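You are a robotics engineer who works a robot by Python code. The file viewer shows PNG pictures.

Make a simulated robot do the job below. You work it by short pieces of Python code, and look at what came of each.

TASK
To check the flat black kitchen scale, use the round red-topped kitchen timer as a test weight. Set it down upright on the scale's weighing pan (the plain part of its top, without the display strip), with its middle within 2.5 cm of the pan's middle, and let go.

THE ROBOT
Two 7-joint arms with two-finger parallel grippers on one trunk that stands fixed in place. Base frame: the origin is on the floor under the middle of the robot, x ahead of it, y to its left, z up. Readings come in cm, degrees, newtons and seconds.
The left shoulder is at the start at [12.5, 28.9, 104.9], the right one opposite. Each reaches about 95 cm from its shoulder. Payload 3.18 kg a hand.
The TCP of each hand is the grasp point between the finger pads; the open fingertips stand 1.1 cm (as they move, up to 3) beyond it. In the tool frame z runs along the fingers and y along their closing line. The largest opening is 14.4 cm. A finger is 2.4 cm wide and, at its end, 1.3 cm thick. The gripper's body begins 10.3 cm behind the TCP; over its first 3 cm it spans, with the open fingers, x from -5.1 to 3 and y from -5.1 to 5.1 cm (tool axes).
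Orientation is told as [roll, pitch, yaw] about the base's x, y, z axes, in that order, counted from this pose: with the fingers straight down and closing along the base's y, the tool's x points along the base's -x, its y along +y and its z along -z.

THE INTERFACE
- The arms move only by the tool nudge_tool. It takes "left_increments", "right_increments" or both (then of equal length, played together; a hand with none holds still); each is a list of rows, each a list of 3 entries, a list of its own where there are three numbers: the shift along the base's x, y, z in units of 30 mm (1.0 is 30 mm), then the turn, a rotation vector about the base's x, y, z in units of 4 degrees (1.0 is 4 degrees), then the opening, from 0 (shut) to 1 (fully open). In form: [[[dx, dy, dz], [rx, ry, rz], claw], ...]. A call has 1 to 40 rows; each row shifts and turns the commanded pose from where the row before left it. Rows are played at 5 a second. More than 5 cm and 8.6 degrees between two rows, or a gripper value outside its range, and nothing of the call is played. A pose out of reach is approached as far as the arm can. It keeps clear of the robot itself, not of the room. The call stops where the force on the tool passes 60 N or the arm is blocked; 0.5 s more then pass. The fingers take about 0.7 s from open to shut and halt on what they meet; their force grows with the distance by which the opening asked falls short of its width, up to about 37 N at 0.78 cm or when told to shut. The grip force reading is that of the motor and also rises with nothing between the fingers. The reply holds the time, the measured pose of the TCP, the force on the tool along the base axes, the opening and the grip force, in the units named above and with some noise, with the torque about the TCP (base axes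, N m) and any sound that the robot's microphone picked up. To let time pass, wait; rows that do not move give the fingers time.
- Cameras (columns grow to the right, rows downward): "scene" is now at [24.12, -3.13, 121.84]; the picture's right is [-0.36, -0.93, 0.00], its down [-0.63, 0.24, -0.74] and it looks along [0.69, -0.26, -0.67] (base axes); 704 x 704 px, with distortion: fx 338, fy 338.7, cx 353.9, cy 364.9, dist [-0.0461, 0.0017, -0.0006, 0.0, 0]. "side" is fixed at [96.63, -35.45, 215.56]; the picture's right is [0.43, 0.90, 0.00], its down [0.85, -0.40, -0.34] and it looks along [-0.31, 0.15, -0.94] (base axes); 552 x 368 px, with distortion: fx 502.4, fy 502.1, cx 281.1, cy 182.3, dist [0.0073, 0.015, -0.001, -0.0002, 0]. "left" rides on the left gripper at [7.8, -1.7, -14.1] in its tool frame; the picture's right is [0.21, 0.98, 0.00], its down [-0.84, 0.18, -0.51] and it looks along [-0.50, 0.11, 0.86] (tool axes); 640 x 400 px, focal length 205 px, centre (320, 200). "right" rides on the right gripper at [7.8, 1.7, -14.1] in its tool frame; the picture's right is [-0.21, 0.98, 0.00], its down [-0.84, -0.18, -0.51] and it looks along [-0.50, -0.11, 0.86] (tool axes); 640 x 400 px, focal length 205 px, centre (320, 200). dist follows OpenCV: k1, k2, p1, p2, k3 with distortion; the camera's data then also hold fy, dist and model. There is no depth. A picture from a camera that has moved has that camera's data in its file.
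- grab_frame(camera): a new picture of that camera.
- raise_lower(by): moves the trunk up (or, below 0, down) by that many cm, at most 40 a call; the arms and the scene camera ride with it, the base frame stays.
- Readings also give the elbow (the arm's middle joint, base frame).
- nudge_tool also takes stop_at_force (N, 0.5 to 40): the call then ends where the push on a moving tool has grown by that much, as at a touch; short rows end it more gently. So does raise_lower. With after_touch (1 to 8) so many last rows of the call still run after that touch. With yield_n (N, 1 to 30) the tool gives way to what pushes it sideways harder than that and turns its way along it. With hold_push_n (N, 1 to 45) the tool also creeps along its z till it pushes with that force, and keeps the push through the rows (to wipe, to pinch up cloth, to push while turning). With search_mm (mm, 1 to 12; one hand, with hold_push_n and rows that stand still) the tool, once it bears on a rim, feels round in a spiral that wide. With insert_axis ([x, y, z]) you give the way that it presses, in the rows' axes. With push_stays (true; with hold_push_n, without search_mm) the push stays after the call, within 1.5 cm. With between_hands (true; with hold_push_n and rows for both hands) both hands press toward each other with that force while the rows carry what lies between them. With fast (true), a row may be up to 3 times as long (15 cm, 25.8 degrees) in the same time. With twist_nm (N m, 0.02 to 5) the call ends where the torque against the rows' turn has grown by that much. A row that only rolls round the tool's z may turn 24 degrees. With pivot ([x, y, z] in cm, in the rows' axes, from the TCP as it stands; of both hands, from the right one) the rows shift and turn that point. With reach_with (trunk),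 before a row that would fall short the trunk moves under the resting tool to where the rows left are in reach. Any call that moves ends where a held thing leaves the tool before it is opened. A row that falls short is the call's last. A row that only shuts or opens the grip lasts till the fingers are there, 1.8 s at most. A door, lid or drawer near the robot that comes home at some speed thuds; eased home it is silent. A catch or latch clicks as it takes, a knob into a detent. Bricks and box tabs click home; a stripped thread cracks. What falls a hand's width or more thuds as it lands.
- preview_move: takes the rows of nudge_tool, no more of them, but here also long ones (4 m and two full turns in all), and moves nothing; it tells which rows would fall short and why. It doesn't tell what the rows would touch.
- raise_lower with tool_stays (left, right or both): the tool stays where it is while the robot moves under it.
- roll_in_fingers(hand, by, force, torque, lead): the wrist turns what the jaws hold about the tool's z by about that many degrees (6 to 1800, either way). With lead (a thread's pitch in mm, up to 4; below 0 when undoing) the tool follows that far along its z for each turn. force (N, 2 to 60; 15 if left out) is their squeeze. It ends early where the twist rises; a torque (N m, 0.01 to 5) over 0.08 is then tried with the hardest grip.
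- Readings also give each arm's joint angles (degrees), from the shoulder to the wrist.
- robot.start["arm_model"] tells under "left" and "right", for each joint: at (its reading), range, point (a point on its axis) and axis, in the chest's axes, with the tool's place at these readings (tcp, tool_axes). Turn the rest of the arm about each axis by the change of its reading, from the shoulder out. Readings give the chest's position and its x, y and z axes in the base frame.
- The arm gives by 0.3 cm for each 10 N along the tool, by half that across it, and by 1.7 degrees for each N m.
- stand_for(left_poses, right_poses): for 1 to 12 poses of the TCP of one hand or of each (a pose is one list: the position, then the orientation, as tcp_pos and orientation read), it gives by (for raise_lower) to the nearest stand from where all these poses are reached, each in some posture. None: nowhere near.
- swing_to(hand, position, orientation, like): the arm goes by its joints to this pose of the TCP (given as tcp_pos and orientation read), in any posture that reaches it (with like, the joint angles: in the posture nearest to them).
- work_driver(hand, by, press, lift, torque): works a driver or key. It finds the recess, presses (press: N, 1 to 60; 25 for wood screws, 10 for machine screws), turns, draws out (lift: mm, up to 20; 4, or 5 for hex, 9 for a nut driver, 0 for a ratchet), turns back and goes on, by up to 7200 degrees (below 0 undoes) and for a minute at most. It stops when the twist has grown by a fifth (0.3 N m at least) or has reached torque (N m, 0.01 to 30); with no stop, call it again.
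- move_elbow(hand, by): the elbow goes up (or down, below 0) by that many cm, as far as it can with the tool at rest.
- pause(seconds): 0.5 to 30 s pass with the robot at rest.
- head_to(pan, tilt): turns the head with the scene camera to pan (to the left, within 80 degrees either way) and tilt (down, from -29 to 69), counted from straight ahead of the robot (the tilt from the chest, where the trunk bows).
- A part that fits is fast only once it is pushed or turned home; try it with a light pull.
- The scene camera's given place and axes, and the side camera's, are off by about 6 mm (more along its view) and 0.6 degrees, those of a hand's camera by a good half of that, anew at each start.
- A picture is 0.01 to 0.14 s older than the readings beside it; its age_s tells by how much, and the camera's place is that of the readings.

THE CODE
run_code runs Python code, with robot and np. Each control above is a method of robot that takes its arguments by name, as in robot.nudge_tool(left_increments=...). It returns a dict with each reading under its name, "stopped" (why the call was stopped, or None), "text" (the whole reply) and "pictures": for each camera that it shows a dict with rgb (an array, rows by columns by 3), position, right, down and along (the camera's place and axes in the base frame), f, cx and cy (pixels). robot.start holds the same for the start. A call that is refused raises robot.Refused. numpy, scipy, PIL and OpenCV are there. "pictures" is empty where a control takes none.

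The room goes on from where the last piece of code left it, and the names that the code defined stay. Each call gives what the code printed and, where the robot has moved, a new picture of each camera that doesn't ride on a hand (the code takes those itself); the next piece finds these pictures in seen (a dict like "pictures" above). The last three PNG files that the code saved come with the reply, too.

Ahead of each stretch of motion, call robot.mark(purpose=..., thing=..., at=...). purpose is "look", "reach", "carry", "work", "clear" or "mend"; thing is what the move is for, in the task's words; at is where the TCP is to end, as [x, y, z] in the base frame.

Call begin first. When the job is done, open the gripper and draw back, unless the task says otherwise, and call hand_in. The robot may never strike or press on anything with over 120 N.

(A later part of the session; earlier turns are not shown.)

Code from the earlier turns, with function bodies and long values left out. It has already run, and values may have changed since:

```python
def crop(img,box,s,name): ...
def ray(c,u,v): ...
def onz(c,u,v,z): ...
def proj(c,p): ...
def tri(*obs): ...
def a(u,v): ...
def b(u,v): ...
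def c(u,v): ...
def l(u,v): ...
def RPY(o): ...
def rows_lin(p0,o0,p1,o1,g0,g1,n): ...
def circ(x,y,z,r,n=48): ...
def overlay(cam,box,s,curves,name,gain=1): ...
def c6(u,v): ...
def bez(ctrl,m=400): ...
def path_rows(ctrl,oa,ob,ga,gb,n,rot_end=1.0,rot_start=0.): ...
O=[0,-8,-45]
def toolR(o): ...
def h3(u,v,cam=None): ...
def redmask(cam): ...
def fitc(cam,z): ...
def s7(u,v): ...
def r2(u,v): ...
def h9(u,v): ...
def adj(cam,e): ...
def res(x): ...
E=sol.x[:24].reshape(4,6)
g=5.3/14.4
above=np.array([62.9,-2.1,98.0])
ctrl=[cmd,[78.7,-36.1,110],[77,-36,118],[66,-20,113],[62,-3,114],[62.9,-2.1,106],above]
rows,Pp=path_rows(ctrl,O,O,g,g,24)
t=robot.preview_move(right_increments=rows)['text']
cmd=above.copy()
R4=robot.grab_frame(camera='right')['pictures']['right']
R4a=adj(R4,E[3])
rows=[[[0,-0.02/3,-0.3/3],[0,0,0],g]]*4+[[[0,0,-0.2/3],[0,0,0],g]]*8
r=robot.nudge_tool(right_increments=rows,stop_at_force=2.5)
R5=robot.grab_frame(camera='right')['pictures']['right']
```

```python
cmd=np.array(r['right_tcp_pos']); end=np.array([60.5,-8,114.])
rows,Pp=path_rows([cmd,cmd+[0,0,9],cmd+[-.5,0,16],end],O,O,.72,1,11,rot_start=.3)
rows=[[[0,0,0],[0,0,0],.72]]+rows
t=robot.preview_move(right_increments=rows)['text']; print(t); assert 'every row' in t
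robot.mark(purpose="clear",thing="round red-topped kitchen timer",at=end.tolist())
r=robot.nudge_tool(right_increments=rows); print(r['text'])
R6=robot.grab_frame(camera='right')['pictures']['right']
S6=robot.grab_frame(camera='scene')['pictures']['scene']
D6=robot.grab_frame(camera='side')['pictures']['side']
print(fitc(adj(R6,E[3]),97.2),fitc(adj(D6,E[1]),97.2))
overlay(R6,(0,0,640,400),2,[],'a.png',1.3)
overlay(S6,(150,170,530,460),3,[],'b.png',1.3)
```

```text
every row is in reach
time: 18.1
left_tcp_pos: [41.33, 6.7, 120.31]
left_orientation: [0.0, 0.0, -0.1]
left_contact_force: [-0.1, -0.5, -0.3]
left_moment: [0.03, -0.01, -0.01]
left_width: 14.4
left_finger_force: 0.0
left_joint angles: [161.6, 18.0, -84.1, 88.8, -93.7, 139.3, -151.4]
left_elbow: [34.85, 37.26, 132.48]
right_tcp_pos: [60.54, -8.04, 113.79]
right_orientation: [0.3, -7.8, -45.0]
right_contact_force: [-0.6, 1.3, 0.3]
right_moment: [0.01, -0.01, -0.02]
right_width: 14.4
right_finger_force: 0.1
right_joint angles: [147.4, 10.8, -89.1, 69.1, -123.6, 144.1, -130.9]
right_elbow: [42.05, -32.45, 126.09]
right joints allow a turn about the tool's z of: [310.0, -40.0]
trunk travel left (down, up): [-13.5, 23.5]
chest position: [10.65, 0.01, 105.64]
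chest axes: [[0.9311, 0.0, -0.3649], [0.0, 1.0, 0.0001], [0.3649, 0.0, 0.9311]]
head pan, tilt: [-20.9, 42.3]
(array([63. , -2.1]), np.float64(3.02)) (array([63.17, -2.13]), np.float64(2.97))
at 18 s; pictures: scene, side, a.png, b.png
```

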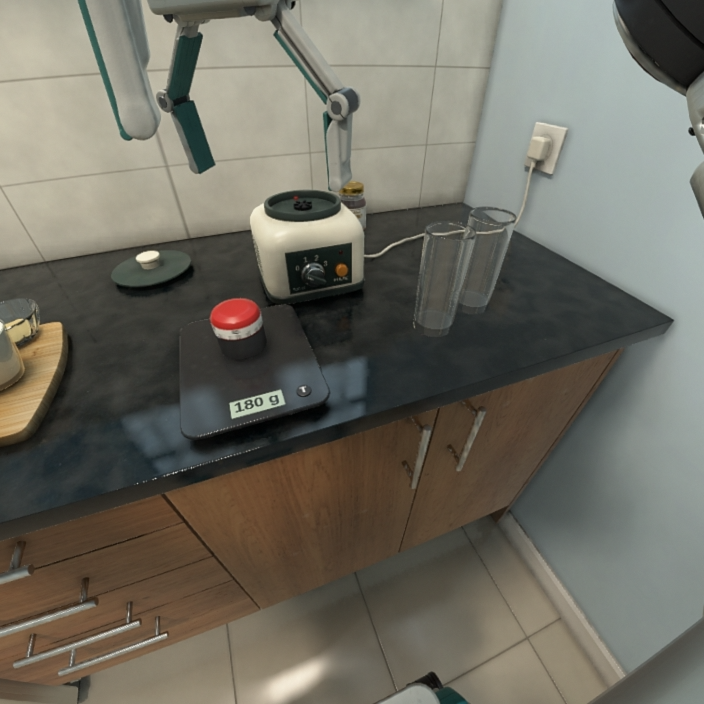

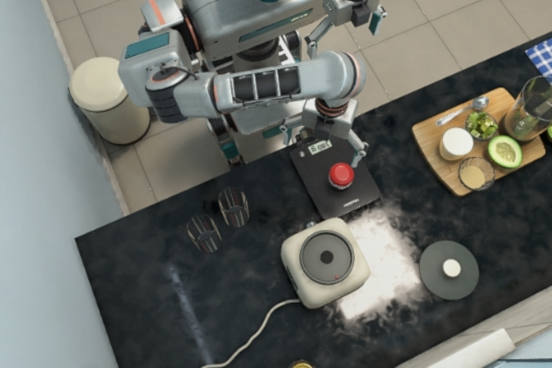

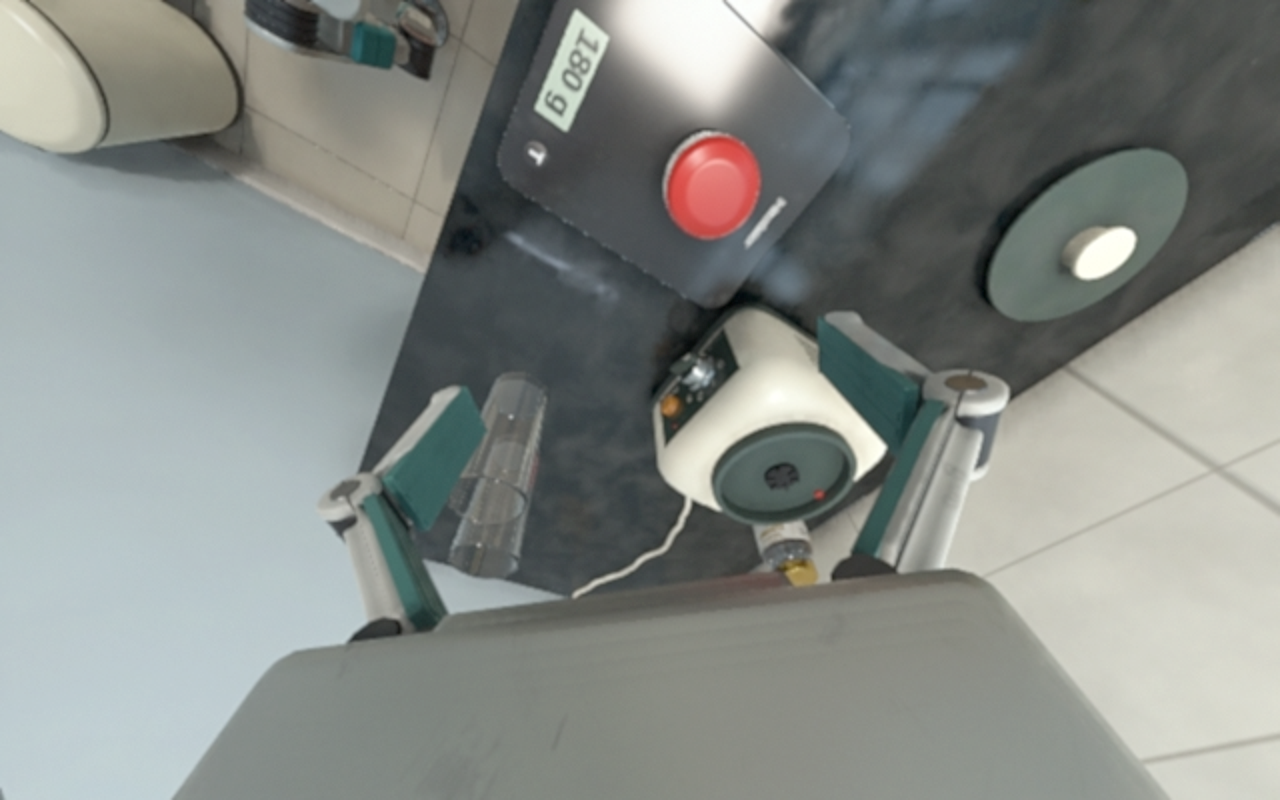

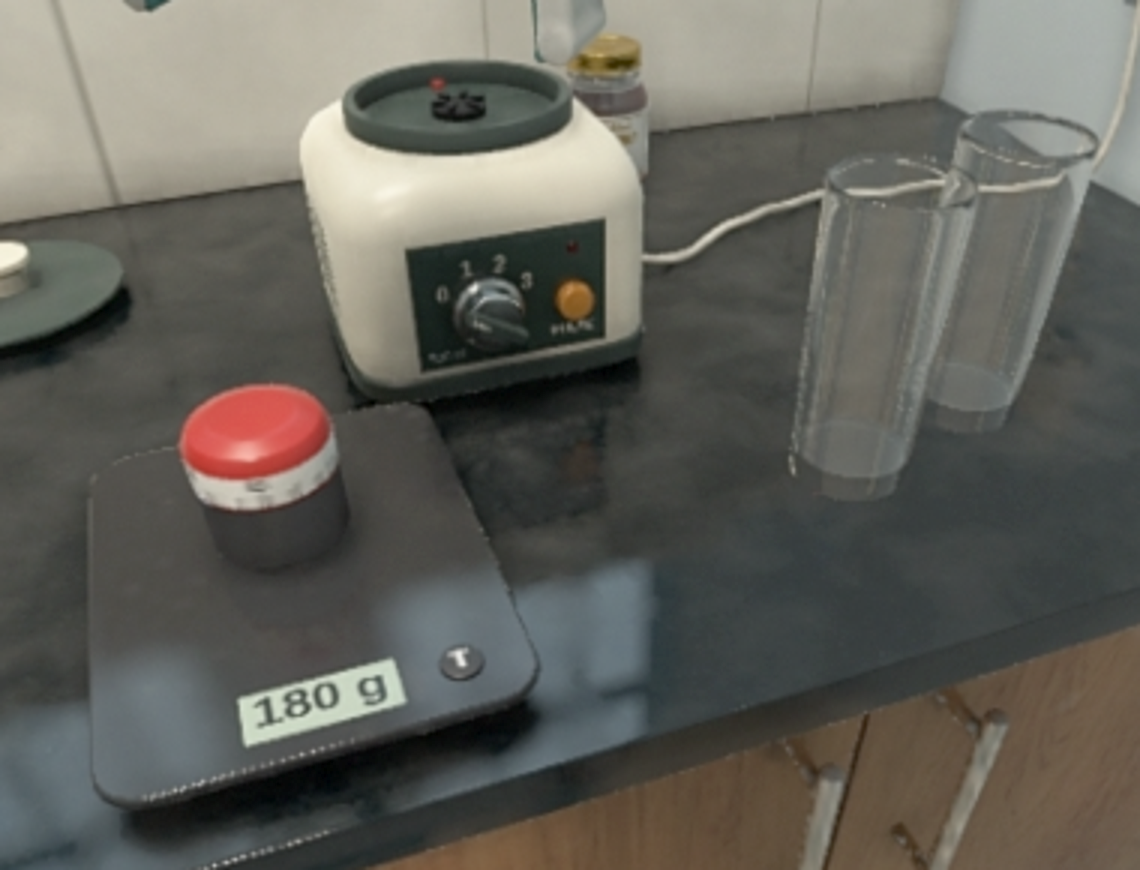

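Request:
hand_in()

```text
Handed in.
```

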